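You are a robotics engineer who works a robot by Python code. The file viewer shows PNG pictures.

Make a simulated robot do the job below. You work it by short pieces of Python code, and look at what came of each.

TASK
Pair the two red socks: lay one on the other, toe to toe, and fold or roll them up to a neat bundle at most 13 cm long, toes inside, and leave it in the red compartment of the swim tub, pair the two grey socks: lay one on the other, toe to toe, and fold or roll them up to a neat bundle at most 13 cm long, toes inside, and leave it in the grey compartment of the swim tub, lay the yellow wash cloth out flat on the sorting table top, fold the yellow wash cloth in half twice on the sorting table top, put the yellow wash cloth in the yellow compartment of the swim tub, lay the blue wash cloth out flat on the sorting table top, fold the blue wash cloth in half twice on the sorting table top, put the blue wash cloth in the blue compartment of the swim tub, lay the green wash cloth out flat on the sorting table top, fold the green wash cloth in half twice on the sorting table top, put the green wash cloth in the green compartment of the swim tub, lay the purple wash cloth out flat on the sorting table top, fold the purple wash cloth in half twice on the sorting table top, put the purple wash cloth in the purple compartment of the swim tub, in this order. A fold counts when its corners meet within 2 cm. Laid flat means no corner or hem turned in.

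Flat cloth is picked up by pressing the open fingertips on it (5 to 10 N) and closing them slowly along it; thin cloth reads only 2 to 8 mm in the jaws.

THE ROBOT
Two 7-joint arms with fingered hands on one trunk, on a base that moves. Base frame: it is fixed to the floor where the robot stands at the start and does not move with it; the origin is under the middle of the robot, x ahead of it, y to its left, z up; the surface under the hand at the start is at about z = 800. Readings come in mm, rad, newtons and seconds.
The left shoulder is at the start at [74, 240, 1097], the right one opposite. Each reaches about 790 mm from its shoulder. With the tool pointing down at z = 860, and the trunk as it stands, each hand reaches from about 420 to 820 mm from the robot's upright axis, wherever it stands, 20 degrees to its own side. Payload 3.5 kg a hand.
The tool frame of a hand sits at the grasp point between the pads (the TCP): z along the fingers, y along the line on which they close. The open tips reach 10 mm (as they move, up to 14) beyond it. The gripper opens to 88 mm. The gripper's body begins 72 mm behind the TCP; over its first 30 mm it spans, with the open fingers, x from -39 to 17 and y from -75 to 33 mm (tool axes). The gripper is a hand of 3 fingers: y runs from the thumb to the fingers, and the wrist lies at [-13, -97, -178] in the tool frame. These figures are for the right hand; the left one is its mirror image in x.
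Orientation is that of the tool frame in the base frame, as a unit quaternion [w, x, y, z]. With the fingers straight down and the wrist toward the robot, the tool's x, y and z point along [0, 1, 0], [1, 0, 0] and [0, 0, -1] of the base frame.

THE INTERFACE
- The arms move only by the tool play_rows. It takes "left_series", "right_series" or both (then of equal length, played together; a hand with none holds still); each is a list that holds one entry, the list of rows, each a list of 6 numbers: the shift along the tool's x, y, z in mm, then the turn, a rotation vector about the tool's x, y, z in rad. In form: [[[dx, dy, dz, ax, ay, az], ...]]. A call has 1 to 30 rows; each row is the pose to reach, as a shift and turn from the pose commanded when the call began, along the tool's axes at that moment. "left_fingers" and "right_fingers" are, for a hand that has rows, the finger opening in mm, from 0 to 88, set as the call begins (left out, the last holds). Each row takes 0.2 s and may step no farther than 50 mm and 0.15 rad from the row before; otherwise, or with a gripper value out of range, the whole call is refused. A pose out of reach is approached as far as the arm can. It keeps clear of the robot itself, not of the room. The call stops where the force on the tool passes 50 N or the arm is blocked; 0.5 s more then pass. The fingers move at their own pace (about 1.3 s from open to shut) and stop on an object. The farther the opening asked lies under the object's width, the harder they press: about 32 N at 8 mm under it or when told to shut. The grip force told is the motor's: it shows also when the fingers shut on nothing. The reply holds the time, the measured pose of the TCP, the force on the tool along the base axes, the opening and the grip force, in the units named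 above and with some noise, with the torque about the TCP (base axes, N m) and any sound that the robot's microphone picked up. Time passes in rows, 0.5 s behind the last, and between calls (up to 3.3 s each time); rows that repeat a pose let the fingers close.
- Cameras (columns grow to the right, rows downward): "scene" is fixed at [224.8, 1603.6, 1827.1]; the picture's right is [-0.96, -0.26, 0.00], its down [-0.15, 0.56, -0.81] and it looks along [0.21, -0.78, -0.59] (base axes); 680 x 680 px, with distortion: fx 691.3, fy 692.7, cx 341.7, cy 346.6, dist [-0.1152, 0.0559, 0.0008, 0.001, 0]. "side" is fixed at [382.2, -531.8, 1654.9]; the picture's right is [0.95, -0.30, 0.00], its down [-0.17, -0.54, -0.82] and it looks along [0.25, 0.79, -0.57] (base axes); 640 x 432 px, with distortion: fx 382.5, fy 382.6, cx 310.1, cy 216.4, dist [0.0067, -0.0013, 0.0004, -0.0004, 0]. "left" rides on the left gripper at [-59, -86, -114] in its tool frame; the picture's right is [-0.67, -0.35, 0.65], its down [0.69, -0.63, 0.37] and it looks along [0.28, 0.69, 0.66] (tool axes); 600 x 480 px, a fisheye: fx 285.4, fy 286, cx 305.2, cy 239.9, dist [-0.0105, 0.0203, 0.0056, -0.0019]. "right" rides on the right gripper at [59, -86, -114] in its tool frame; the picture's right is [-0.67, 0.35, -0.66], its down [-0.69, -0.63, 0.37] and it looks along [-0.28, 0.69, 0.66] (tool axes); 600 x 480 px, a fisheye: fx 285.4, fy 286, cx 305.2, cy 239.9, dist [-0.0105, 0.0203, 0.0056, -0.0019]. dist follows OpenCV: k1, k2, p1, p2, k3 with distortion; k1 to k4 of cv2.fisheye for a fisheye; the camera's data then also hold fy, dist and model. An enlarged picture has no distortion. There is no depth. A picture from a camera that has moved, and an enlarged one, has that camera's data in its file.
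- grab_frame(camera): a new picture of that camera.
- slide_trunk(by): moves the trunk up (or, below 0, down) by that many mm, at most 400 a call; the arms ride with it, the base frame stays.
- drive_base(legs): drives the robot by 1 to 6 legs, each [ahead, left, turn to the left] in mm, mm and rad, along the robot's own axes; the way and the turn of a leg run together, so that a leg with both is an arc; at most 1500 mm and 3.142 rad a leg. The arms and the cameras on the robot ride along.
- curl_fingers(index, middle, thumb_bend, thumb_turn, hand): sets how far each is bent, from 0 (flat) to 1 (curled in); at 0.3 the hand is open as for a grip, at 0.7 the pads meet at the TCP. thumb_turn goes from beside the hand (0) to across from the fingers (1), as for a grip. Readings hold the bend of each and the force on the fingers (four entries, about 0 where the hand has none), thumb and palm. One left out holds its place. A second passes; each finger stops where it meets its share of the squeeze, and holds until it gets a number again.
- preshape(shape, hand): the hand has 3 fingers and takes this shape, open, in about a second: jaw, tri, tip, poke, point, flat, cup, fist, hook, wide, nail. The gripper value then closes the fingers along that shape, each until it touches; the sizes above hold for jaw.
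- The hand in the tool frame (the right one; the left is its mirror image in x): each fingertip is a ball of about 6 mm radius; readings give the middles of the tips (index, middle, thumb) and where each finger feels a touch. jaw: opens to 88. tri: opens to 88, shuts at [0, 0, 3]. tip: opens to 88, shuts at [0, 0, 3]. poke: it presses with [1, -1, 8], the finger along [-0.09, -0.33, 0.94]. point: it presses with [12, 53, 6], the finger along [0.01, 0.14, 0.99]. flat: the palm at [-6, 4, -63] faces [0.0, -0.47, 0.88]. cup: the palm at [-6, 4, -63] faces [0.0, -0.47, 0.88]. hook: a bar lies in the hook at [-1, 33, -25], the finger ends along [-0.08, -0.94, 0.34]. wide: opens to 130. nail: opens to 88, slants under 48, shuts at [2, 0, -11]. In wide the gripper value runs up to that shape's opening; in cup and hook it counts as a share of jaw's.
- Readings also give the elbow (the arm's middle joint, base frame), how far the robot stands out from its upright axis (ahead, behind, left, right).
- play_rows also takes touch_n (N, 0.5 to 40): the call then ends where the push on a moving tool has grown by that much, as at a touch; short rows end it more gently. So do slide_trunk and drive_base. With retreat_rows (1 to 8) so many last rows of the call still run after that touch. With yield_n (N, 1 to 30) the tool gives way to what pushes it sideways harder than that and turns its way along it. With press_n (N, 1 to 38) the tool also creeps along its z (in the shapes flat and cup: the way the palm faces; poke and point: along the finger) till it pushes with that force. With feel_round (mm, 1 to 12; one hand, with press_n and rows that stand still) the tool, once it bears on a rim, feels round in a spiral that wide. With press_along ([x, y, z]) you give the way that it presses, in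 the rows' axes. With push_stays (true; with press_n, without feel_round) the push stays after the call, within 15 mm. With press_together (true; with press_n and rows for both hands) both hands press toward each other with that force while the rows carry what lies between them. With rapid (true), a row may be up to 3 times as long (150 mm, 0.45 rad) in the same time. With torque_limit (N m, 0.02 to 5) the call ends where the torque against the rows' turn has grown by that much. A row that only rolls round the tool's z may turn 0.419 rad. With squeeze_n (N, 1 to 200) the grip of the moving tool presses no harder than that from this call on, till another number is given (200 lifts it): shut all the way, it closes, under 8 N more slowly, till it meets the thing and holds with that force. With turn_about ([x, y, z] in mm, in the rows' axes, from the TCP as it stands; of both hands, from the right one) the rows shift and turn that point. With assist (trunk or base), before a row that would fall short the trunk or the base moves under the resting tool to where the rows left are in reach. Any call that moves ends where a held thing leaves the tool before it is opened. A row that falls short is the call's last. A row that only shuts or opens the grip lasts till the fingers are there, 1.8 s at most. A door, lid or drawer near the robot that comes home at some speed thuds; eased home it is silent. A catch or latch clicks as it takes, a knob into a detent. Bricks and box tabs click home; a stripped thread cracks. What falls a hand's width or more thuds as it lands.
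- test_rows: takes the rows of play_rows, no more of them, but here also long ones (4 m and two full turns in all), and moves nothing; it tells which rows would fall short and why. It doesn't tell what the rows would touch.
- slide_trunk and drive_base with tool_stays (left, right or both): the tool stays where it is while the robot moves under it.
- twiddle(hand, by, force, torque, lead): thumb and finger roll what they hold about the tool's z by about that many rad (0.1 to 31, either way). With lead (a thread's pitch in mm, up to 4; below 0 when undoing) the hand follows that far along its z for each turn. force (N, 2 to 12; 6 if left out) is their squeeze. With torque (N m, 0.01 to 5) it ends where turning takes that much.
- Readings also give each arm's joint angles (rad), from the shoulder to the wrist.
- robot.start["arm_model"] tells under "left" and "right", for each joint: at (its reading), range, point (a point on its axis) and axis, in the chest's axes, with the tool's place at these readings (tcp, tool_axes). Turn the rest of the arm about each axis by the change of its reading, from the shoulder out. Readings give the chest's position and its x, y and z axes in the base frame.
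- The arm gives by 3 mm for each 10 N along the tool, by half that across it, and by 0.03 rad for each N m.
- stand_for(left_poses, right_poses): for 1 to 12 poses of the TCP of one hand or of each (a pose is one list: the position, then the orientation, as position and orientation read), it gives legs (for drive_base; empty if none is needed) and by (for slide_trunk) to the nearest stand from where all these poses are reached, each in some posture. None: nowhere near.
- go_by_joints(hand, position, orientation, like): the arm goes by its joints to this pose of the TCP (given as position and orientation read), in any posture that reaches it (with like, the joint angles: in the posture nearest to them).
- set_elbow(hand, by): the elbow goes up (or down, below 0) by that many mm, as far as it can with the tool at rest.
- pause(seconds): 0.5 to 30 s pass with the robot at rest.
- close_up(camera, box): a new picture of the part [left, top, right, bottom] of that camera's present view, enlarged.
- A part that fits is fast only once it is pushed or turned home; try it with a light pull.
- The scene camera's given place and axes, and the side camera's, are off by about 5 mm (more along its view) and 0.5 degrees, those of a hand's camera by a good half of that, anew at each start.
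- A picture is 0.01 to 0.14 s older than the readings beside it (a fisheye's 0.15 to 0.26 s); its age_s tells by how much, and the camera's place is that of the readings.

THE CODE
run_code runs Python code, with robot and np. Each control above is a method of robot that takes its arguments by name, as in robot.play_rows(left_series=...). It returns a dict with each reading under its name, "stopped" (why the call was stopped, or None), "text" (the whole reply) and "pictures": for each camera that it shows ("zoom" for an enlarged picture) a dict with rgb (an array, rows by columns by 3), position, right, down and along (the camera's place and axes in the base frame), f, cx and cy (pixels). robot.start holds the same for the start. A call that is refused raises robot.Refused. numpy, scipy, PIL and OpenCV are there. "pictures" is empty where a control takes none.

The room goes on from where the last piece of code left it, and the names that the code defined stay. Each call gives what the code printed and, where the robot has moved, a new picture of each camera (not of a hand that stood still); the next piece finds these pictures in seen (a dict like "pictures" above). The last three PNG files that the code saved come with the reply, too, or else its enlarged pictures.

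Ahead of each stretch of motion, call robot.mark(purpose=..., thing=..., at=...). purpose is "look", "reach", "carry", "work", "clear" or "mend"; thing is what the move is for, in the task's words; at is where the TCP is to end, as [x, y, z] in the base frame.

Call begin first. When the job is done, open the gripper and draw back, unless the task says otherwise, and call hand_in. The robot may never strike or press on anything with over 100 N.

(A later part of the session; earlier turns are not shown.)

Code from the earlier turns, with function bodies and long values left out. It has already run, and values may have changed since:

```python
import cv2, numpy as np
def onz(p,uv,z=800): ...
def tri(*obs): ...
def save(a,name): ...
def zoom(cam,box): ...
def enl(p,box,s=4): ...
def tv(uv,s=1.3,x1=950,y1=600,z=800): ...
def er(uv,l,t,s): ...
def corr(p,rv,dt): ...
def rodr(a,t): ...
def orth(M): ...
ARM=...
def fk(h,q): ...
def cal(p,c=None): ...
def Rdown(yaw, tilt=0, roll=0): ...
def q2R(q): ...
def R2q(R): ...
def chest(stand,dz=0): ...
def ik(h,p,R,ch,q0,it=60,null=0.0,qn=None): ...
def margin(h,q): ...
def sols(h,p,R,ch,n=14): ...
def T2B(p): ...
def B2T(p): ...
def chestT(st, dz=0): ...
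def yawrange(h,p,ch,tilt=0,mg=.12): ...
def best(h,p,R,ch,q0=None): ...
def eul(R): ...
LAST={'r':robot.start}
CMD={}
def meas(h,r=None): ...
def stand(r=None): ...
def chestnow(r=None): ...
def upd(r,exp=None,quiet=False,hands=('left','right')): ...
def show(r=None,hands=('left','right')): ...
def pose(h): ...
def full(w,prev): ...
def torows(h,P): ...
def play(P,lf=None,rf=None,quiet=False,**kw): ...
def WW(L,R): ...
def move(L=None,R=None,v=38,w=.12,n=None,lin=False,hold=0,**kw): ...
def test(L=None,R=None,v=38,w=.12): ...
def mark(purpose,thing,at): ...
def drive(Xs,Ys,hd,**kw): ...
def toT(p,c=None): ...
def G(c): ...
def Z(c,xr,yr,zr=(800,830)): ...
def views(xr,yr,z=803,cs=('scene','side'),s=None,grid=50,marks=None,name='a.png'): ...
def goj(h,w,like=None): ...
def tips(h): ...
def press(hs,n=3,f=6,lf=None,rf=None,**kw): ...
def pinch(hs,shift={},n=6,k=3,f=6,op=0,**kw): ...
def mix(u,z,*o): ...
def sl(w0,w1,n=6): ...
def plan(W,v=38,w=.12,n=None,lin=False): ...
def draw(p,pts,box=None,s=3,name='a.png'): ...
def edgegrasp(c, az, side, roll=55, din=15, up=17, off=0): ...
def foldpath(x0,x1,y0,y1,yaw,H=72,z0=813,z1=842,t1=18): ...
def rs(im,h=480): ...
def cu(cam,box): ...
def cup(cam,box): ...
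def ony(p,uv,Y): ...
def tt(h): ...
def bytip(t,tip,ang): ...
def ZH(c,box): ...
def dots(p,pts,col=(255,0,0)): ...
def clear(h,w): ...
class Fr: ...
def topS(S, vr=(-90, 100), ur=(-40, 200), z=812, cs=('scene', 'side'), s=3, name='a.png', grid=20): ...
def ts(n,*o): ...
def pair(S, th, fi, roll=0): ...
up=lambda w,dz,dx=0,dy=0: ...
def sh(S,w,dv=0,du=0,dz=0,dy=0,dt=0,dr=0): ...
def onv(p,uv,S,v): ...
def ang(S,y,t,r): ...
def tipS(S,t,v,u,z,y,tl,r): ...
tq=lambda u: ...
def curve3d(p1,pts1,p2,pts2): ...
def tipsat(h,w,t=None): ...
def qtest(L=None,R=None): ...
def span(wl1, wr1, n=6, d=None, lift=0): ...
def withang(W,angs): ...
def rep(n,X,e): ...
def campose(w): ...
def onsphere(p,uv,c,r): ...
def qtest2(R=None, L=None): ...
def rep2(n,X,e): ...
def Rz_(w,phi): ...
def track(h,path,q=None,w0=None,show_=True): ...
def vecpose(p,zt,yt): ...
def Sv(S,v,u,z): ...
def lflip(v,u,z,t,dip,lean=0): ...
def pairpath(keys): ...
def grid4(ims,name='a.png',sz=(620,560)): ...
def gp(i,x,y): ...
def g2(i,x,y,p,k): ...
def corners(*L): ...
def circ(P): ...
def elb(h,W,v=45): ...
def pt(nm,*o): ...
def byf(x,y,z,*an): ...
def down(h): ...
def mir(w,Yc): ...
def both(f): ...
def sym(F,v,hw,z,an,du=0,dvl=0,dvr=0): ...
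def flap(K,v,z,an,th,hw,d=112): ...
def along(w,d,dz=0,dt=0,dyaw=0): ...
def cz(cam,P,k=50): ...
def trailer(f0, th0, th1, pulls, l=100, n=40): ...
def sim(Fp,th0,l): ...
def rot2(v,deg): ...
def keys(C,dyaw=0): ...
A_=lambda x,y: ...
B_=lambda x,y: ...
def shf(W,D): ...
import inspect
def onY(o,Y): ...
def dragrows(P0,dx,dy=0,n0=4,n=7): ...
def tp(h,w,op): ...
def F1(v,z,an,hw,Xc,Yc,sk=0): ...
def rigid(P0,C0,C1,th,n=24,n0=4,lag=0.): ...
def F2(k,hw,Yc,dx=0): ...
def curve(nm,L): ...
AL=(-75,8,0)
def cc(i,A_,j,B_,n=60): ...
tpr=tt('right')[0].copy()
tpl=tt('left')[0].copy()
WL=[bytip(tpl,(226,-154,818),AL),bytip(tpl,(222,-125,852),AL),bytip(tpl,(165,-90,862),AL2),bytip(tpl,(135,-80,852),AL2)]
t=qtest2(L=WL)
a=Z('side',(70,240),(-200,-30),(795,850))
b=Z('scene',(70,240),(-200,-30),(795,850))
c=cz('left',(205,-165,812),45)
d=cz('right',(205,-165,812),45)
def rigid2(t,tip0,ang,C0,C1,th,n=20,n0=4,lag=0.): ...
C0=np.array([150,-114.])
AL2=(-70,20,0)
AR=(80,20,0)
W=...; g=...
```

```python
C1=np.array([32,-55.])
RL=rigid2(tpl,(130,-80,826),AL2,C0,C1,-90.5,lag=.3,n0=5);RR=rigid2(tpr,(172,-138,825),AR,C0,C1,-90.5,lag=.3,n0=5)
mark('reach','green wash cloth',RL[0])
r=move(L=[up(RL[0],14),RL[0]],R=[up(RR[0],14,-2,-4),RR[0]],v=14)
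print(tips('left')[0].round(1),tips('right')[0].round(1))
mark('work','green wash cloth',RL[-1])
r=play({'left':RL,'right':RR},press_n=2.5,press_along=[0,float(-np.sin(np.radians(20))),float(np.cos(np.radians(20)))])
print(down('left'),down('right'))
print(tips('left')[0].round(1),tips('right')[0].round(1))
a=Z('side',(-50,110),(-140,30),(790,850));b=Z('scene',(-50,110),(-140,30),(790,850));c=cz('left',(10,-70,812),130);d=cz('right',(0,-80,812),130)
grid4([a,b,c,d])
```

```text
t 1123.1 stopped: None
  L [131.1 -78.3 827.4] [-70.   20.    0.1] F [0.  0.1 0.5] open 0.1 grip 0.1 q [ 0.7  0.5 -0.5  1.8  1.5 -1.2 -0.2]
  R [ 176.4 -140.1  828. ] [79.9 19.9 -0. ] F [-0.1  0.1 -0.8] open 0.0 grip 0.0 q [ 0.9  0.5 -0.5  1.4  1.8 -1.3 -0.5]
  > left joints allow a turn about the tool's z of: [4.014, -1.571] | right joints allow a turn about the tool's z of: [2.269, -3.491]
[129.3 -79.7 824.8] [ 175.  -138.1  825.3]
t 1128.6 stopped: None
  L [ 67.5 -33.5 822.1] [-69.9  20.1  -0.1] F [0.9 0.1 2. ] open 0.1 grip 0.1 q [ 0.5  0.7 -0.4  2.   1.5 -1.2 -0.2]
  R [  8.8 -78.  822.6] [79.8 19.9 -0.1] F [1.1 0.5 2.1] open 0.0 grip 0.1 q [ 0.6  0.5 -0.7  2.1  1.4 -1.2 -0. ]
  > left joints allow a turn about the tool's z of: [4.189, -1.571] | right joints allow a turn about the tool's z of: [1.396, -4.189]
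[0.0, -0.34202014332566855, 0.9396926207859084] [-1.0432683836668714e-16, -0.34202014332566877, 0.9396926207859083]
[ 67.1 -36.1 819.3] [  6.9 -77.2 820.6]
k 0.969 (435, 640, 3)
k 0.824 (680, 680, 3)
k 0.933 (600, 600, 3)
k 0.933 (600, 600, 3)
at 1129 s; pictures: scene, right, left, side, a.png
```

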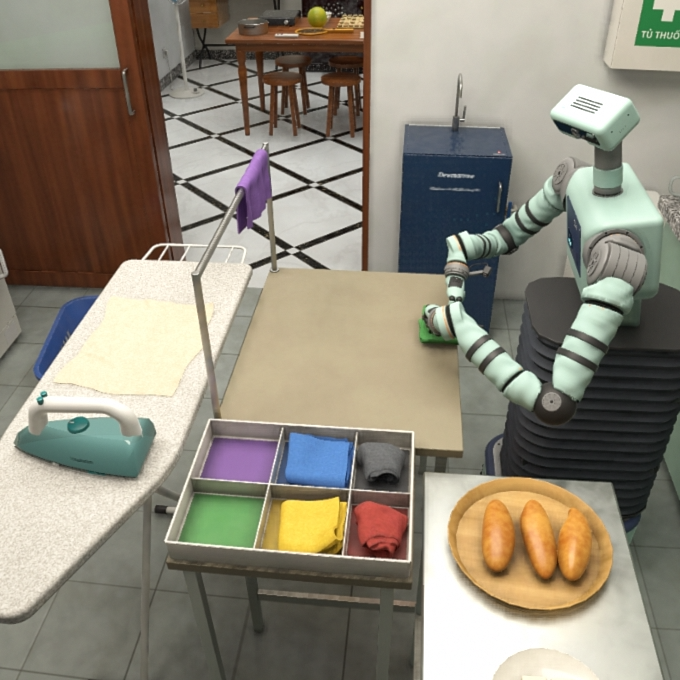

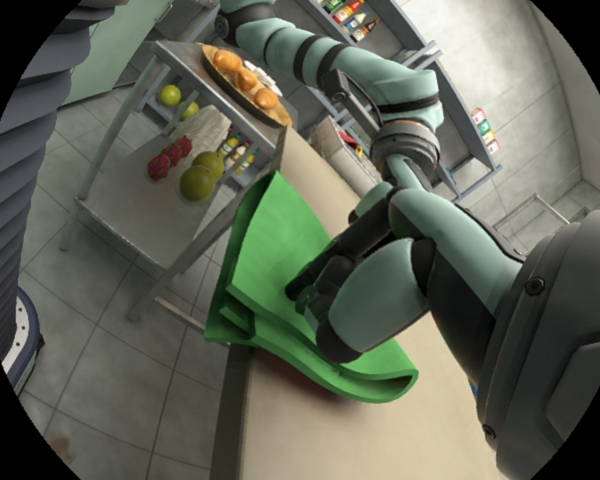

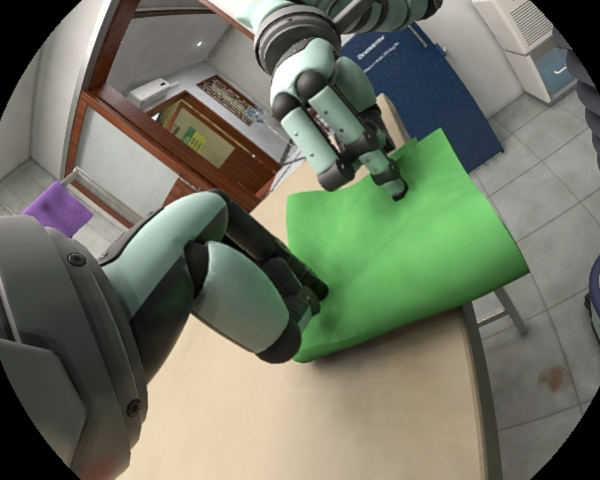

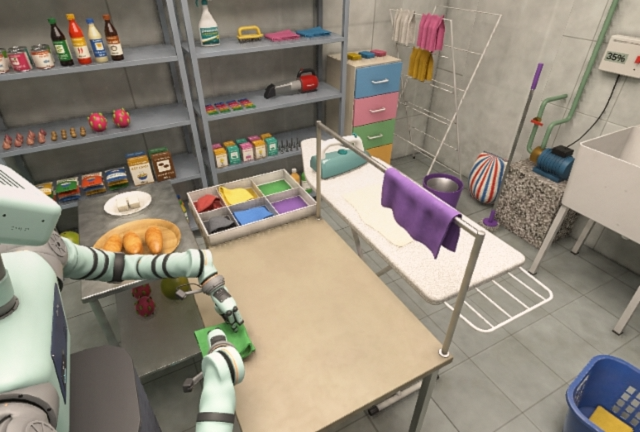

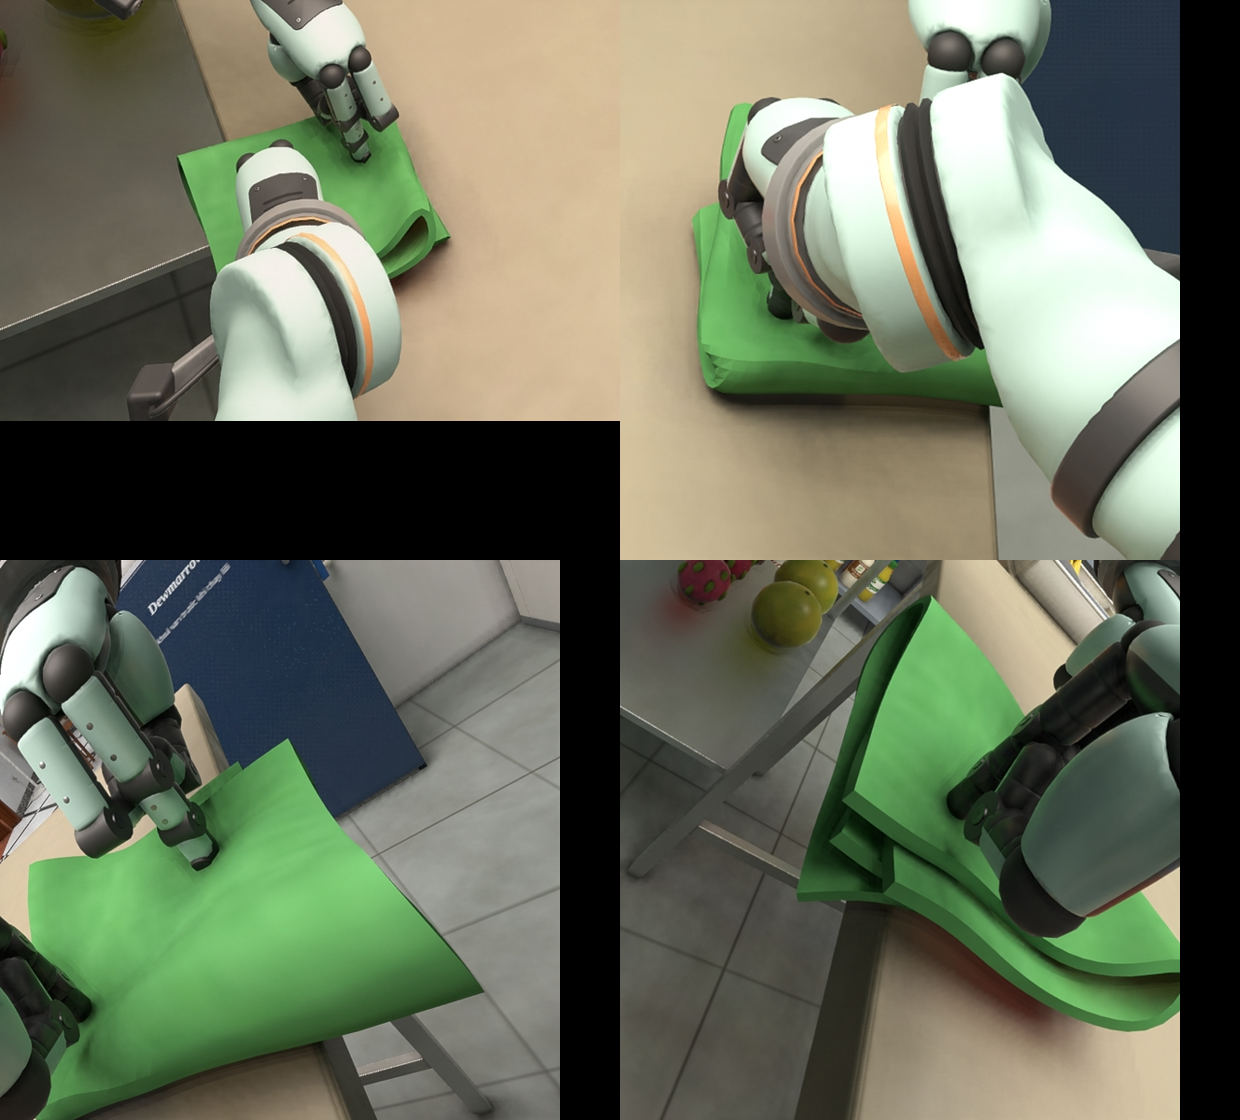

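```python
mark('reach','green wash cloth',(-25,-80,850))
l=pose('left');w=pose('right')
WL=[up(l,18),(45,-30,868,-45,24,0),(0,-55,872,-15,32,0)]
WR=[up(w,18),(12,-120,862,76,16,0),(20,-175,868,66,10,0)]
t=qtest2(L=WL,R=WR);print(t);assert 'every row' in t
r=move(L=WL,R=WR,v=28)
r=robot.preshape(shape='jaw',hand='left');LAST['r']=r;show()
a=Z('side',(-50,110),(-140,30),(790,850));b=Z('scene',(-50,110),(-140,30),(790,850));c=cz('left',(-10,-90,812),90);d=cz('right',(-10,-95,812),70)
grid4([a,b,c,d])
```

```text
every row is in reach
t 1131.1 stopped: None
  L [ 12.7 -48.  870.4] [-20.8  29.9  -0.3] F [-1.  -0.5 -0.3] open 0.1 grip 0.1 q [-0.1 -0.1 -0.5  2.5  0.2 -1.3  0.2]
  R [  20.6 -169.8  866. ] [66.8 10.4 -0.3] F [-0.3  0.6  0.4] open 0.0 grip 0.1 q [ 0.6  0.8 -0.6  2.3  1.4 -1.4  0.4]
  > left hand out of reach, approached as far as the arm can: row 10 (row 10: the arm would meet the robot's body; short by 10.0 mm and 0.07 rad) | left joints allow a turn about the tool's z of: [0.0, 0.0] | right joints allow a turn about the tool's z of: [1.571, -4.712]
t 1132.0 stopped: None
  L [ 11.1 -47.  870.8] [-21.   29.9  -0.2] F [-0.3  0.2  0.1] open 79.6 grip 0.0 q [-0.1 -0.1 -0.5  2.5  0.2 -1.3  0.2]
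  R [  19.6 -171.3  866.5] [66.9 10.4 -0.2] F [ 1.3 -0.5  0.2] open 0.0 grip 0.0 q [ 0.6  0.8 -0.6  2.3  1.4 -1.4  0.4]
k 0.969 (435, 640, 3)
k 0.824 (680, 680, 3)
k 0.933 (600, 600, 3)
k 0.933 (600, 600, 3)
at 1132 s; pictures: scene, right, left, side, a.png
```

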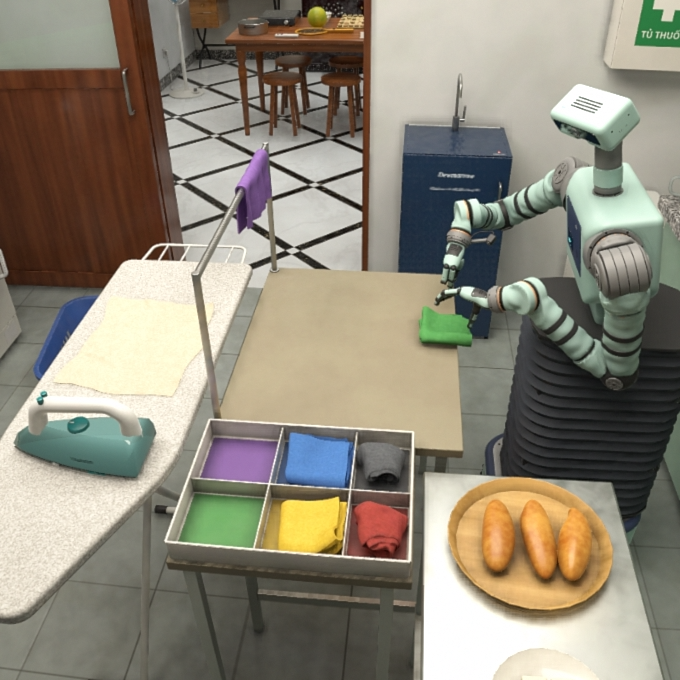

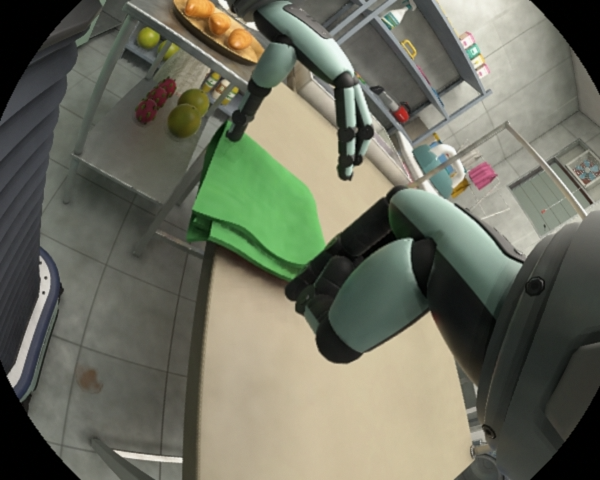

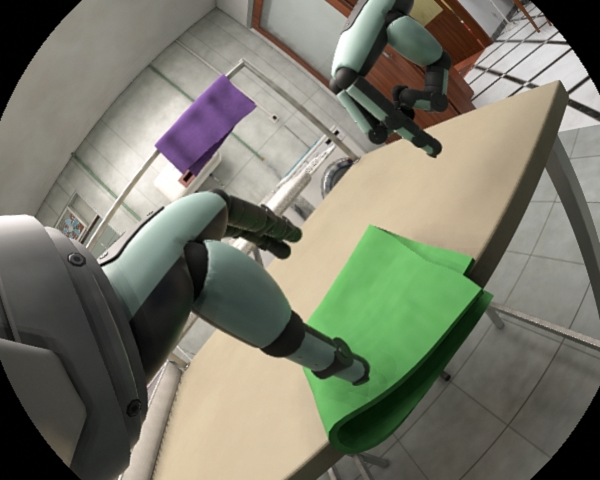

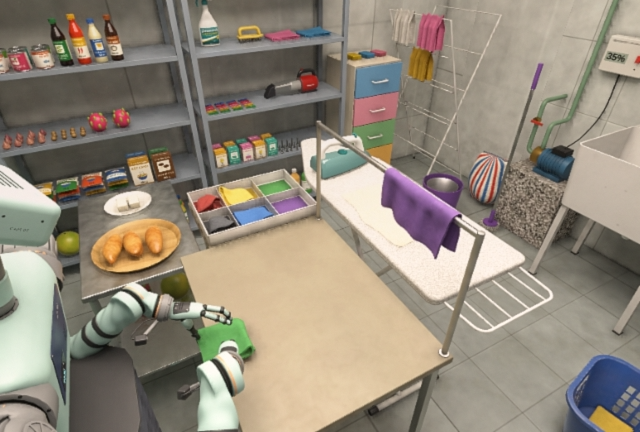

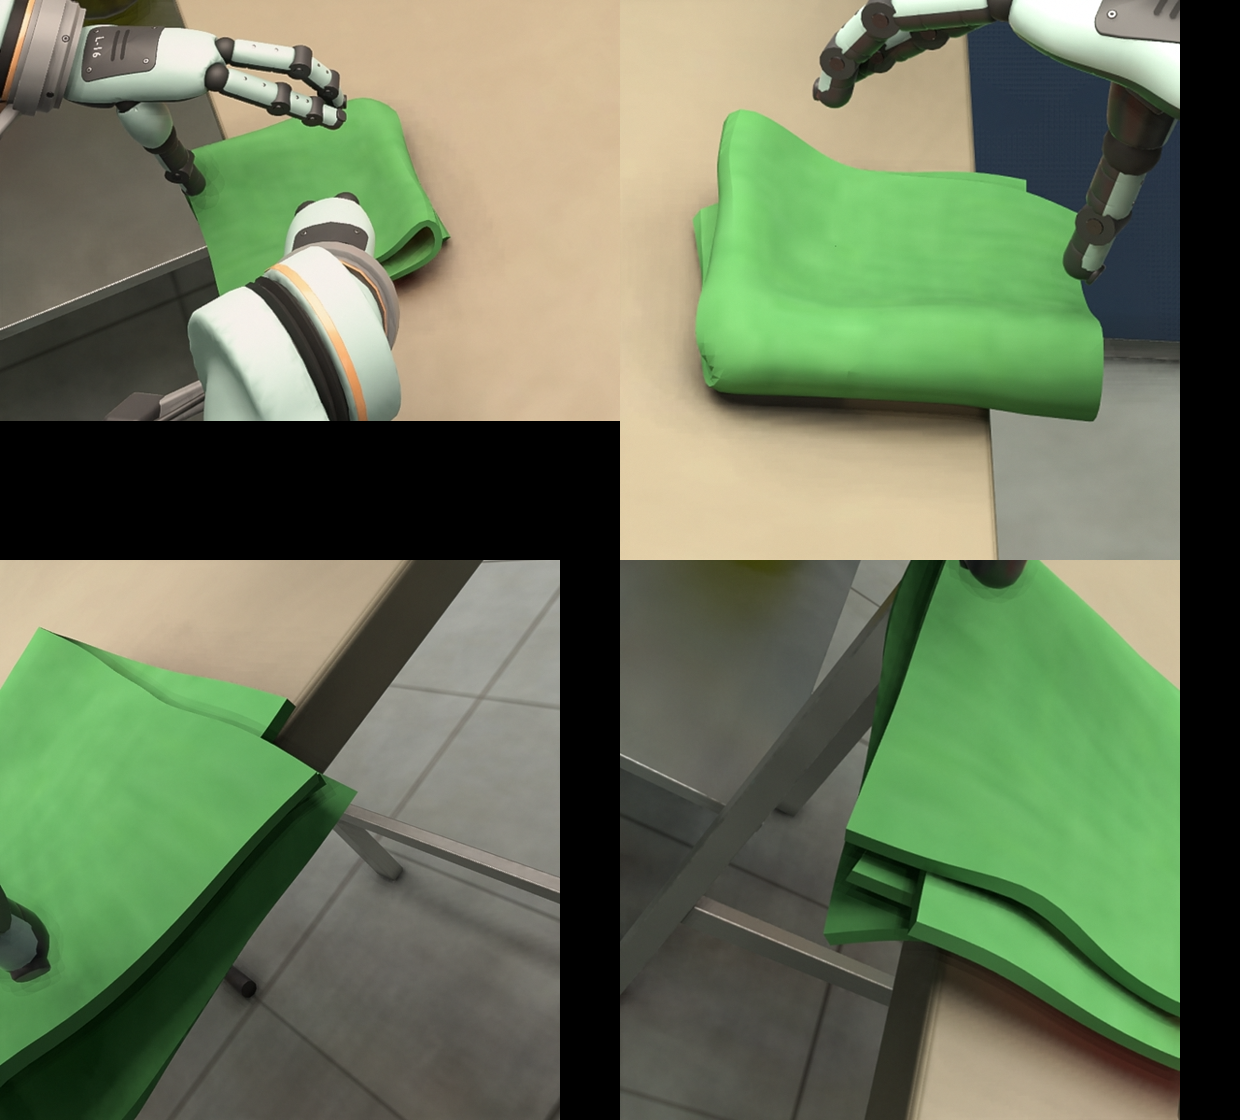

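```python
CMD.clear();upd(LAST['r'],None,True) if False else None
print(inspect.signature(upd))
P0=corners((gp(2,318,773),gp(3,846,829)),(gp(2,287,698),gp(3,917,921),gp(1,1026,179)),(gp(2,357,792),gp(3,823,931)))
print('T3',onz(*gp(3,851,878),803).round(),onz(*gp(3,851,878),806).round())
pt('Ctop',gp(0,428,220),gp(1,738,112),gp(2,40,628));print('Cbot',onz(*gp(0,450,237),803).round())
print('loop',onz(*gp(1,1095,420),803).round())
print(LAST['r']['text'])
```

```text
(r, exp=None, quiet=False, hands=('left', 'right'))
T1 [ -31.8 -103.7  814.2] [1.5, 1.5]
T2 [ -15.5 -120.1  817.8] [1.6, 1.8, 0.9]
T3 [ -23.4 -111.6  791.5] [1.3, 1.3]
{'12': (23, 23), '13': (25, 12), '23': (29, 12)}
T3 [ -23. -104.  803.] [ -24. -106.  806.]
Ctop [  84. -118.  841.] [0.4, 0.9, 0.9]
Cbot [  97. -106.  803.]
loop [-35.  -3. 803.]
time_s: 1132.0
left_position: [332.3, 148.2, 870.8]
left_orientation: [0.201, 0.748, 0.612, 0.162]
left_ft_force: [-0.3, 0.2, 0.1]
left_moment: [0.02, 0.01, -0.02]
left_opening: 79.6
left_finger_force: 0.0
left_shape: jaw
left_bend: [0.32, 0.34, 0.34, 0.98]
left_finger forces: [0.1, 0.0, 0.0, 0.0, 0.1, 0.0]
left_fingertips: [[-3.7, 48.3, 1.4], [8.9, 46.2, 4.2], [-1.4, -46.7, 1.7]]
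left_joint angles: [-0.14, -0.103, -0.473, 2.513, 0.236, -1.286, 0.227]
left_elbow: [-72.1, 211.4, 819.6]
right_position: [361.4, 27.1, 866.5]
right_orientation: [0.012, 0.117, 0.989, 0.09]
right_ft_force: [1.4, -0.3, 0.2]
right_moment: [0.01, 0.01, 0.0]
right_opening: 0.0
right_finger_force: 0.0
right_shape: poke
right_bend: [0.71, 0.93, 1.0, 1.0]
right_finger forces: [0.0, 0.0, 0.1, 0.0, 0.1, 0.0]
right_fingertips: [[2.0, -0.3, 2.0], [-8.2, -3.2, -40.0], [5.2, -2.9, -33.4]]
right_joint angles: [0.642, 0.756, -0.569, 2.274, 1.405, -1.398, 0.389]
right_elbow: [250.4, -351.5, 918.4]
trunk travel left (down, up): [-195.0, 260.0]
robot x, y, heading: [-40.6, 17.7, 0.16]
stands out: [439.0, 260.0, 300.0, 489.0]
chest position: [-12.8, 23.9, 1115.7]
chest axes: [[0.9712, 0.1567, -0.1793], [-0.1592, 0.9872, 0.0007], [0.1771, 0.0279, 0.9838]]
at 1132 s; pictures: none, as the robot has not moved
```

```python
print(pose('left'),pose('right'))
g=(7,-86,806,0,40,-3)
W=[(-8,-70,858,-10,34,-1),(-14,-84,825,-3,36,-3),(-8,-86,808,0,38,-3),g]
print(robot.test_rows(left_series=[torows('left',np.array(W,float))])['text'][:900])
for D in (-30,-60): print(D,qtest2(L=shf(W,(D,0))))
for w in W: print(np.round(w),tp('left',w,75).round().tolist(),clear('left',w)[3].round())
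print(onz(*gp(3,870,790),814).round(),onz(*gp(2,200,880),818).round(),onz(*gp(2,100,1000),825).round())
```

```text
Traceback (most recent call last):
  File "code485", line 1, in <module>
    print(pose('left'),pose('right'))
          ~~~~^^^^^^^^
  File "code12", line 32, in pose
    p,R=CMD[h];return np.r_[p,eul(R)]
        ~~~^^^
KeyError: 'left'
at 1132 s; pictures: none, as the robot has not moved
```

```python
upd(LAST['r'])
print(pose('left'),pose('right'))
g=(7,-86,806,0,40,-3)
W=[(-8,-70,858,-10,34,-1),(-14,-84,825,-3,36,-3),(-8,-86,808,0,38,-3),g]
print(robot.test_rows(left_series=[torows('left',np.array(W,float))])['text'][:900])
for D in (-30,-60): print(D,qtest2(L=shf(W,(D,0))))
for w in W: print(np.round(w),tp('left',w,75).round().tolist(),clear('left',w)[3].round())
print(onz(*gp(3,870,790),814).round(),onz(*gp(2,200,880),818).round(),onz(*gp(2,100,1000),825).round())
```

```text
t 1132.0 stopped: None
  L [ 11.1 -47.  870.8] [-21.   29.9  -0.2] F [-0.3  0.2  0.1] open 79.6 grip 0.0 q [-0.1 -0.1 -0.5  2.5  0.2 -1.3  0.2]
  R [  19.6 -171.3  866.5] [66.9 10.4 -0.2] F [ 1.3 -0.5  0.2] open 0.0 grip 0.0 q [ 0.6  0.8 -0.6  2.3  1.4 -1.4  0.4]
[ 11.1 -47.  870.8 -21.   29.9  -0.2] [  19.6 -171.3  866.5   66.9   10.4   -0.2]
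left hand would fall short: row 1, 2, 3, 4 (row 1: the arm would meet the robot's body; short by 32.0 mm and 0.209 rad; another posture of the arm reaches the last pose; with assist the robot looks for a place from which the rows are in reach)
left fingertips at the last pose, as now bent (base frame): [[376.0, 112.0, 838.0], [374.0, 125.0, 836.0], [299.0, 104.0, 774.0]]
-30 left hand would fall short: row 1, 2, 3, 4 (row 1: the arm would meet the robot's body; short by 28.0 mm and 0.209 rad; another posture of the arm reaches the last pose; with assist the robot looks for a place from which the rows are in reach)
-60 left hand would fall short: row 1, 2, 3, 4 (row 1: the arm would meet the robot's body; short by 48.0 mm and 0.209 rad; another posture of the arm reaches the last pose; with assist the robot looks for a place from which the rows are in reach)
[ -8 -70 858 -10  34  -1] [[29.0, -82.0, 880.0], [31.0, -68.0, 880.0], [-42.0, -64.0, 831.0]] [-182.  -23.  951.]
[-14 -84 825  -3  36  -3] [[23.0, -91.0, 848.0], [24.0, -77.0, 848.0], [-48.0, -82.0, 797.0]] [-195.  -52.  911.]
[ -8 -86 808   0  38  -3] [[29.0, -91.0, 833.0], [29.0, -77.0, 832.0], [-41.0, -86.0, 779.0]] [-193.  -64.  888.]
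[  7 -86 806   0  40  -3] [[43.0, -91.0, 832.0], [43.0, -77.0, 831.0], [-25.0, -86.0, 775.0]] [-181.  -64.  879.]
[-28. -89. 814.] [-30. -69. 818.] [-35. -36. 825.]
at 1132 s; pictures: scene, side
```

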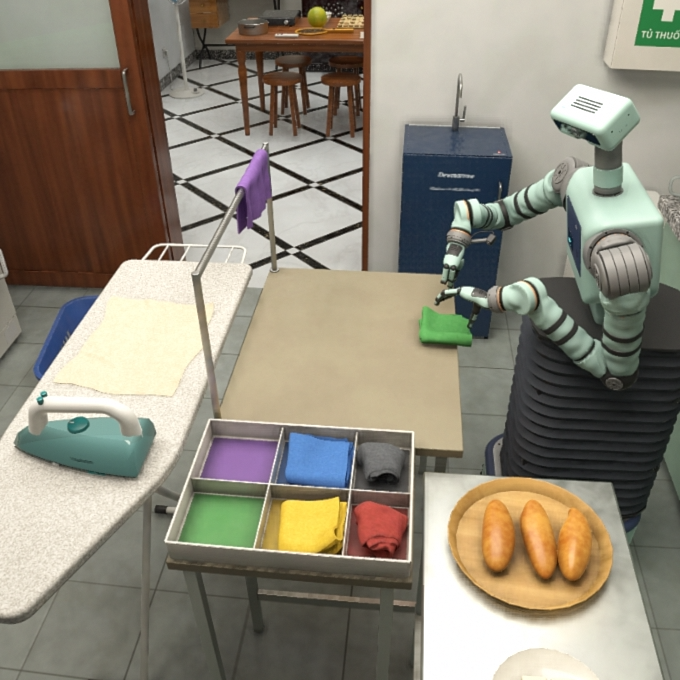

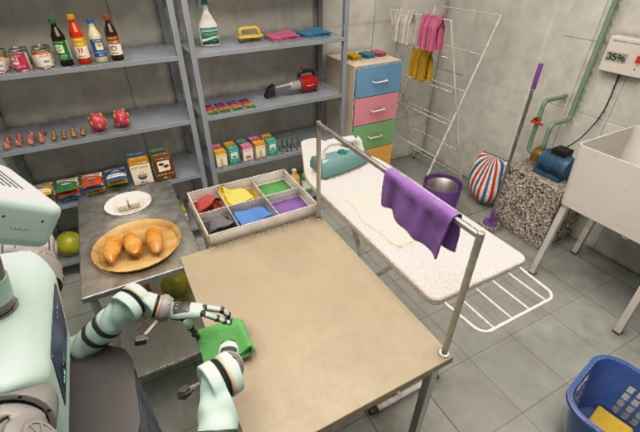

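```python
mark('reach','green wash cloth',g)
r=robot.set_elbow(hand='left',by=70);upd(r)
print(B2T(r['left_elbow']).round())
print(qtest2(L=W))
```

```text
t 1132.6 stopped: None
  L [ 11.1 -47.  870.8] [-21.   29.9  -0.2] F [-0.1  0.8 -0.2] open 82.5 grip 0.1 q [-0.1 -0.1 -0.5  2.5  0.2 -1.3  0.2]
  R [  19.6 -171.2  866.5] [66.9 10.4 -0.2] F [-0.1 -0.7  0.9] open 0.0 grip 0.1 q [ 0.6  0.8 -0.6  2.3  1.4 -1.4  0.4]
  > left hand out of reach, approached as far as the arm can: row 1
[-377.   83.  820.]
left hand would fall short: row 1, 2, 3, 4 (row 1: the arm would meet the robot's body; short by 32.0 mm and 0.209 rad; another posture of the arm reaches the last pose; with assist the robot looks for a place from which the rows are in reach)
at 1133 s; pictures: scene, side
```

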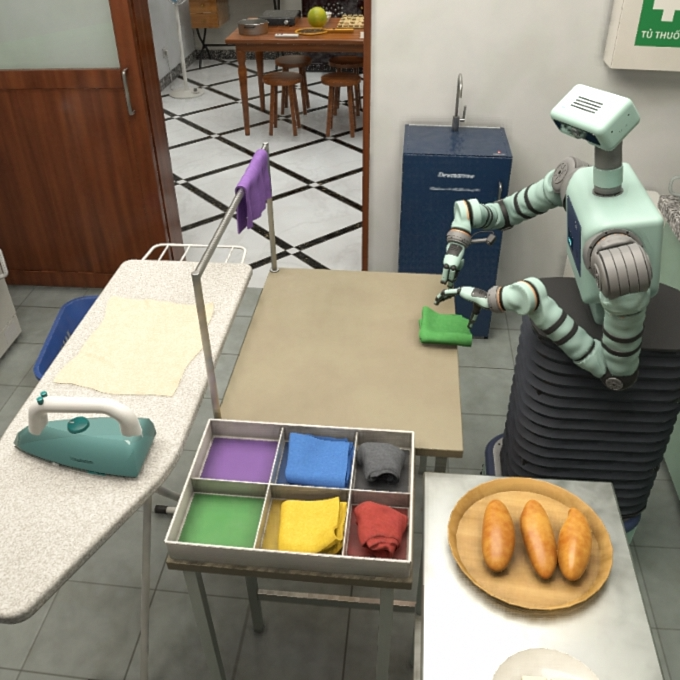

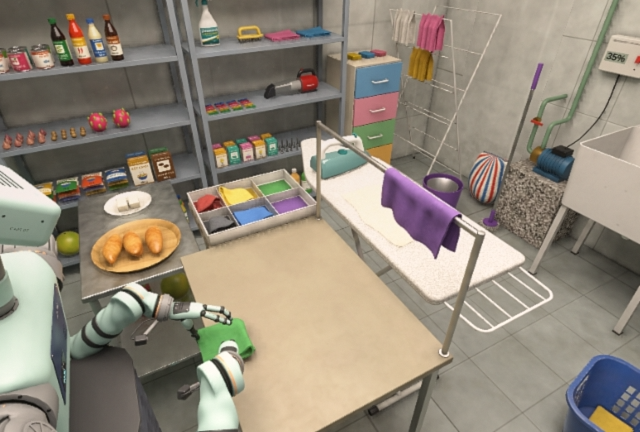

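```python
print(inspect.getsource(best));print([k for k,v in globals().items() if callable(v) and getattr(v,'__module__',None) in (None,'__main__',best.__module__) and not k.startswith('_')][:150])
ch=chestnow();hv=(-14,-72,866,-6,35,-2)
for q0 in ([0.1,0.3,-1.0,2.2,-0.5,-1.3,1.3],[0.3,0.6,-1.2,2.3,-0.3,-1.2,1.3],[0.6,0.8,-1.4,2.3,0,-1.1,1.3]):
    q,e,Ps=best('left',np.array(hv[:3]),Rdown(*hv[3:]),ch,q0=np.array(q0));print(q.round(2),round(e,1),Ps[3].round())
```

```text
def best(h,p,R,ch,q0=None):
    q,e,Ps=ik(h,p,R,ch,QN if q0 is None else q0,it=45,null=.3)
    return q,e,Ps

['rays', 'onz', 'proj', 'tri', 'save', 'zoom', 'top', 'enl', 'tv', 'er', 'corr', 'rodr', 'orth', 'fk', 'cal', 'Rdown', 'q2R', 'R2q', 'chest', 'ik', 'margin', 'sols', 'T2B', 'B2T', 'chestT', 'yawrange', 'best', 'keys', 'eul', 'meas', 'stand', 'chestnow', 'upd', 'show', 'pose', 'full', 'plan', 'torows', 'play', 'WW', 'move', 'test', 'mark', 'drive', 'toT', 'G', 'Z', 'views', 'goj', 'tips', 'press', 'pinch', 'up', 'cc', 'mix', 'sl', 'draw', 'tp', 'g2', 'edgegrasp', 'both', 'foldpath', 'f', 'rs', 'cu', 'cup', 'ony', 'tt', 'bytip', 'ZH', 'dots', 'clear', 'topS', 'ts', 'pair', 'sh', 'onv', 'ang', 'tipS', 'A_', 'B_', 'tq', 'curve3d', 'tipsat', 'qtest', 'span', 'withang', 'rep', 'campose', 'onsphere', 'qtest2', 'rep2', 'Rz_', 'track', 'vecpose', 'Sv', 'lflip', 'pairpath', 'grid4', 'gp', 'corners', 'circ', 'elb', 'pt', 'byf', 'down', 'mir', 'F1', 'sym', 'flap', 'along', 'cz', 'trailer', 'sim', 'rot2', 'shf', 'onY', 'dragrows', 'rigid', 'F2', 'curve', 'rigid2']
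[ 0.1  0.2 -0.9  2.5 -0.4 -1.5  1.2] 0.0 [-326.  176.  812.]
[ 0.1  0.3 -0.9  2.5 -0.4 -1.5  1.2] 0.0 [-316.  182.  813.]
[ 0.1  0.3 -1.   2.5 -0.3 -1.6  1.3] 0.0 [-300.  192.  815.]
at 1133 s; pictures: none, as the robot has not moved
```

```python
q_now=np.array(LAST['r']['left_joint angles'])
def jpath(h,q1,n=8):
    q0=np.array(LAST['r'][h+'_joint angles']);out=[]
    for u in np.linspace(0,1,n):
        t,Rt,Ps,As=fk(h,q0+(q1-q0)*u);p=ch[1]@t+ch[0];R=ch[1]@Rt
        out.append(np.r_[p,(tt(h)@R.T+p)[2],ch[1]@Ps[3]+ch[0]])
    return np.array(out)
for q0 in ([0.25,0.5,-1.1,2.5,-0.2,-1.4,1.2],[0.45,0.75,-1.25,2.5,-0.1,-1.3,1.2]):
    q,e,Ps=ik('left',np.array(hv[:3]),Rdown(*hv[3:]),ch,np.array(q0));print(q.round(2),round(e,1),Ps[3].round());print(jpath('left',q).round())
print(ARM['left']['lo'].round(2),ARM['left']['hi'].round(2))
```

```text
[ 0.1  0.3 -1.   2.5 -0.3 -1.6  1.3] 0.0 [-298.  193.  815.]
[[   9.  -50.  872.  -30.  -35.  846. -379.   84.  819.]
 [   5.  -60.  870.  -35.  -45.  845. -369.   99.  815.]
 [   1.  -67.  868.  -40.  -54.  844. -358.  115.  812.]
 [  -3.  -72.  866.  -44.  -60.  842. -347.  131.  810.]
 [  -6.  -75.  865.  -48.  -64.  841. -335.  146.  810.]
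 [  -9.  -76.  864.  -51.  -67.  839. -323.  162.  810.]
 [ -12.  -75.  865.  -53.  -68.  838. -310.  178.  812.]
 [ -14.  -72.  866.  -54.  -68.  837. -298.  193.  815.]]
[ 0.2  0.4 -1.   2.5 -0.3 -1.7  1.4] 0.0 [-269.  208.  821.]
[[   9.  -50.  872.  -30.  -35.  846. -379.   84.  819.]
 [   4.  -63.  871.  -36.  -48.  847. -366.  102.  814.]
 [  -1.  -73.  869.  -42.  -59.  846. -351.  120.  811.]
 [  -5.  -79.  867.  -47.  -66.  844. -335.  138.  809.]
 [  -9.  -81.  866.  -51.  -70.  842. -319.  156.  809.]
 [ -12.  -81.  865.  -54.  -72.  840. -302.  173.  811.]
 [ -13.  -78.  865.  -55.  -71.  838. -285.  191.  815.]
 [ -14.  -72.  866.  -54.  -68.  837. -269.  208.  821.]]
[-1.1 -0.4 -2.6  0.  -2.9 -2.9 -3. ] [3.  2.6 2.6 2.5 2.9 2.9 3. ]
at 1133 s; pictures: none, as the robot has not moved
```

```python
hv=(-16,-82,846,-3,36,-2)
q,e,Ps=ik('left',np.array(hv[:3]),Rdown(*hv[3:]),ch,np.array([0.35,0.6,-1.15,2.4,-0.2,-1.4,1.3]));print(q.round(2),round(e,1),Ps[3].round());J=jpath('left',q);print(J.round())
assert e<1 and J[:,5].min()>808
r=goj('left',hv,like=q)
print(B2T(r['left_elbow']).round(),tips('left').round())
W=[(-16,-85,825,-1,37,-3),(-10,-86,808,0,38,-3),g]
P=plan({'left':W},v=12)['left'];print(robot.test_rows(left_series=[torows('left',P)])['text'][:300])
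```

```text
[ 0.2  0.3 -1.1  2.4 -0.4 -1.6  1.5] 0.0 [-287.  193.  816.]
[[   9.  -50.  872.  -30.  -35.  846. -379.   84.  819.]
 [   5.  -64.  866.  -36.  -49.  842. -368.   99.  815.]
 [   0.  -74.  860.  -42.  -61.  837. -355.  115.  811.]
 [  -4.  -81.  855.  -47.  -69.  832. -342.  131.  810.]
 [  -8.  -85.  851.  -51.  -75.  827. -329.  146.  809.]
 [ -11.  -86.  847.  -54.  -79.  823. -315.  162.  810.]
 [ -14.  -85.  846.  -55.  -80.  819. -301.  178.  812.]
 [ -16.  -82.  846.  -56.  -80.  816. -287.  193.  816.]]
t 1134.9 stopped: None
  L [-15.9 -82.4 845.5] [-3.2 36.  -1.9] F [ 0.8 -0.7  0.1] open 82.5 grip 0.1 q [ 0.2  0.3 -1.1  2.4 -0.4 -1.7  1.5]
[-286.  192.  816.] [[ 25. -90. 873.]
 [ 27. -75. 872.]
 [-56. -80. 816.]]
every row is in reach
left fingertips at the last pose, as now bent (base frame): [[374.0, 110.0, 836.0], [373.0, 125.0, 835.0], [298.0, 103.0, 773.0]]
at 1135 s; pictures: scene, left, side
```

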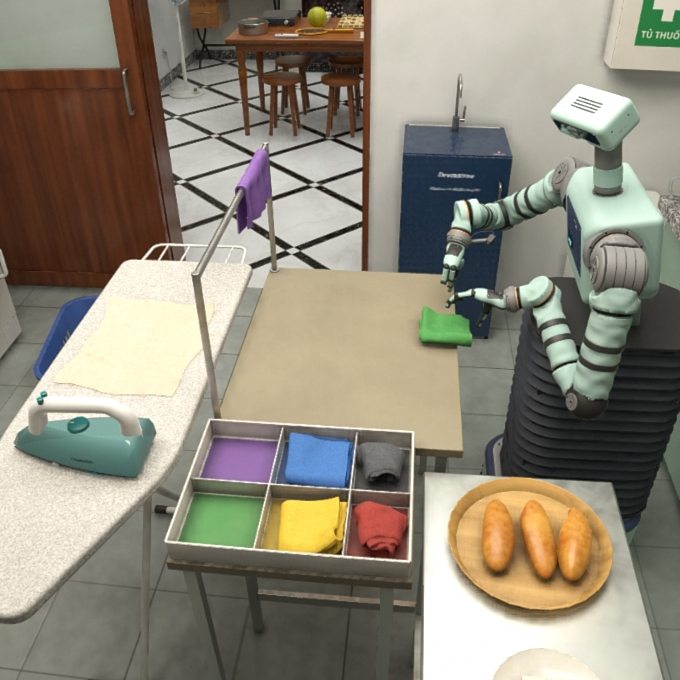

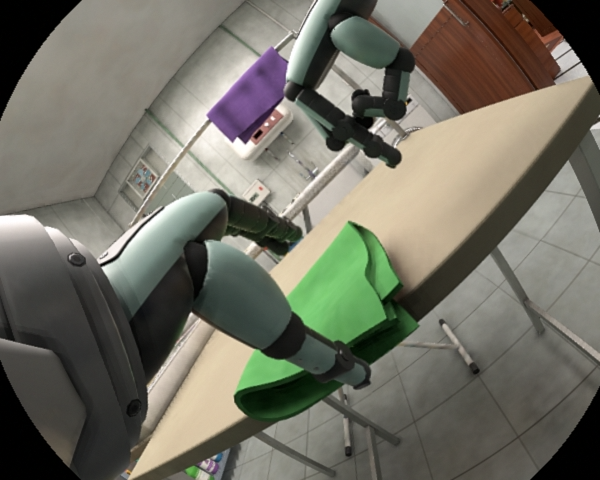

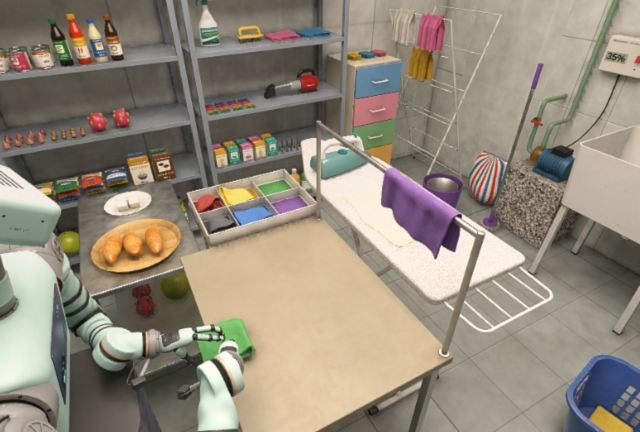

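```python
AR3=(80,33,0)
pin=bytip(tpr,(14,-114,821),AR3)
WR=[bytip(tpr,(16,-140,848),(74,24,0)),bytip(tpr,(14,-117,832),AR3),pin]
t=qtest2(R=WR);print(t);assert 'every row' in t
mark('mend','green wash cloth',pin)
r=move(R=WR,v=16,quiet=True)
r=play({'right':np.array([pin]*6)},press_n=2,press_along=down('right'),push_stays=True)
print(tips('right')[0].round(1))
th_=tt('left')[2]
A_L=(-2,36,-2)
W=[bytip(th_,(-42,-86,813.5),A_L),bytip(th_,(-27,-86,813.5),A_L)]
r=move(L=W,v=6)
print(tips('left').round(1),tips('right')[0].round(1))
a=Z('side',(-50,110),(-140,30),(790,850));b=Z('scene',(-50,110),(-140,30),(790,850));c=cz('left',(-10,-100,812),90);d=cz('right',(-10,-100,812),120)
grid4([a,b,c,d])
```

```text
every row is in reach
t 1138.4 stopped: None
  R [  16.4 -116.6  819.4] [79.7 32.8  0.3] F [ 0.6 -0.9  1.1] open 0.0 grip 0.1 q [ 0.4  0.6 -0.6  2.   1.6 -1.  -0.5]
  > right joints allow a turn about the tool's z of: [1.396, -4.014]
[  14.6 -115.4  817.6]
t 1140.3 stopped: None
  L [ 12.7 -88.  843.4] [-2.4 35.9 -1.8] F [ 0.3  1.3 -0.5] open 82.5 grip 0.1 q [ 0.2  0.3 -1.   2.3 -0.4 -1.6  1.5]
  > left joints allow a turn about the tool's z of: [4.712, -0.698]
[[ 53.5 -94.7 870.4]
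 [ 55.4 -80.2 870. ]
 [-27.1 -86.3 813.9]] [  14.9 -115.9  814.4]
k 0.969 (435, 640, 3)
k 0.824 (680, 680, 3)
k 0.933 (600, 600, 3)
k 0.933 (600, 600, 3)
at 1140 s; pictures: scene, right, left, side, a.png
```

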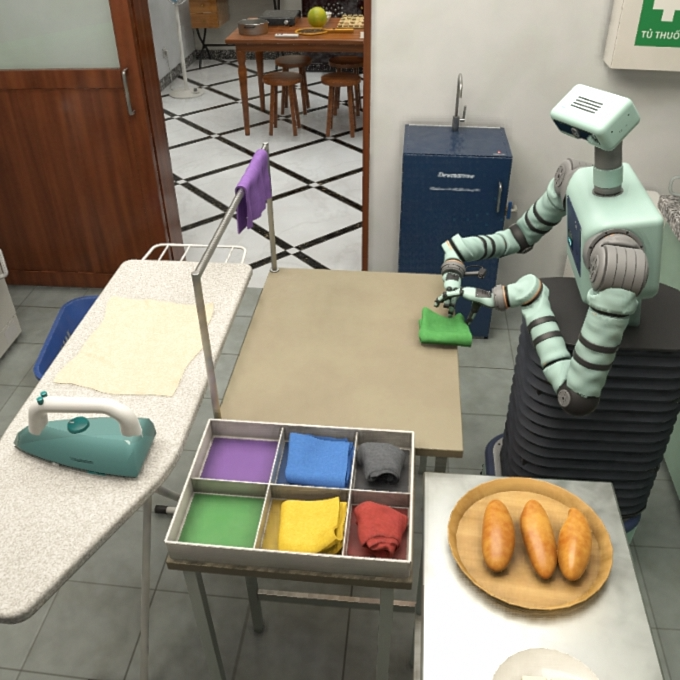

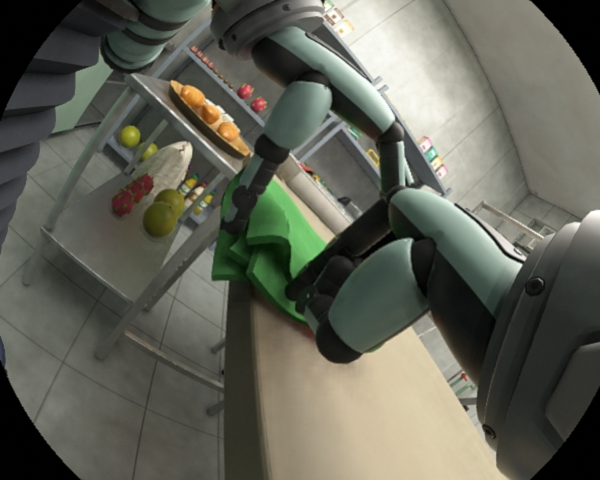

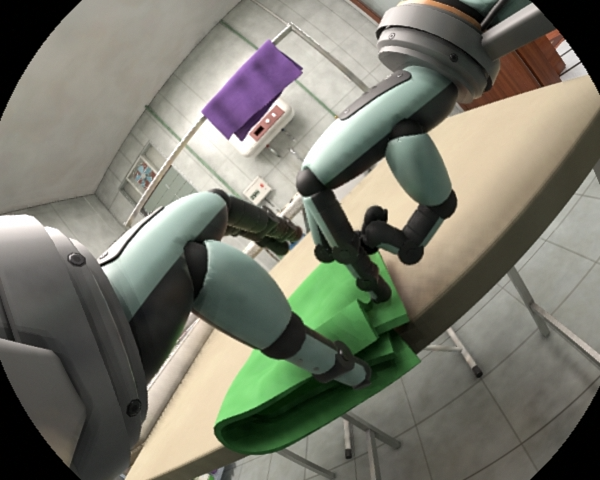

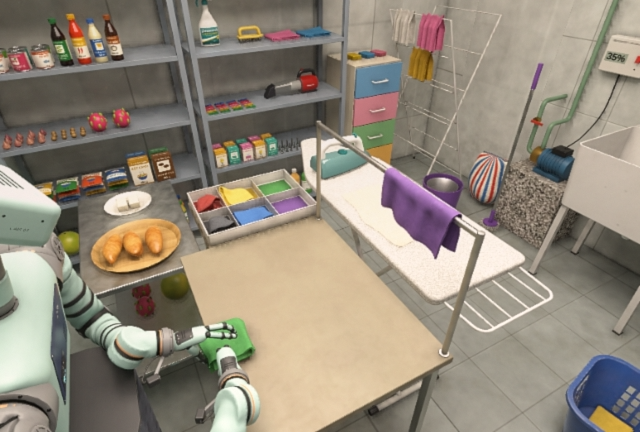

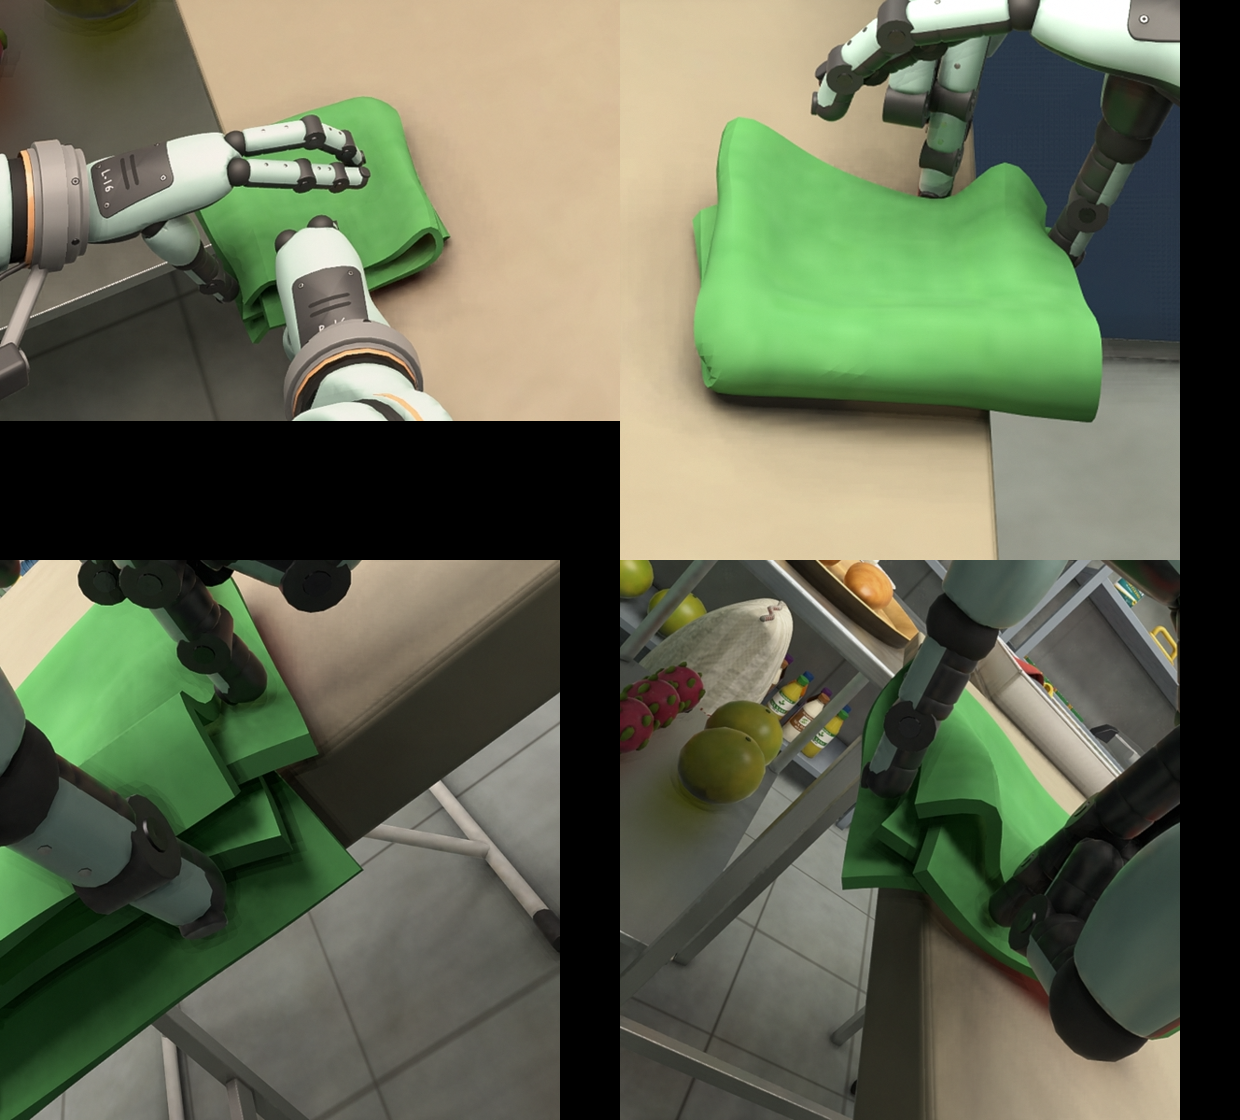

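```python
WR=[bytip(tpr,(14,-117,824),AR3),bytip(tpr,(14,-130,840),(78,28,0)),bytip(tpr,(10,-170,855),(70,16,0))]
r=move(R=WR,v=14)
a=Z('side',(-50,110),(-140,30),(790,850));b=Z('scene',(-50,110),(-140,30),(790,850));c=cz('left',(-10,-100,812),90);d=cz('right',(-10,-100,812),80)
grid4([a,b,c,d])
```

```text
t 1142.0 stopped: None
  R [  13.2 -171.6  858. ] [69.9 16.3  0. ] F [ 0.1  0.3 -0.3] open 0.0 grip 0.0 q [ 0.6  0.8 -0.6  2.3  1.4 -1.2  0.2]
  > right joints allow a turn about the tool's z of: [1.745, -4.538]
k 0.969 (435, 640, 3)
k 0.824 (680, 680, 3)
k 0.933 (600, 600, 3)
k 0.933 (600, 600, 3)
at 1142 s; pictures: scene, right, side, a.png
```

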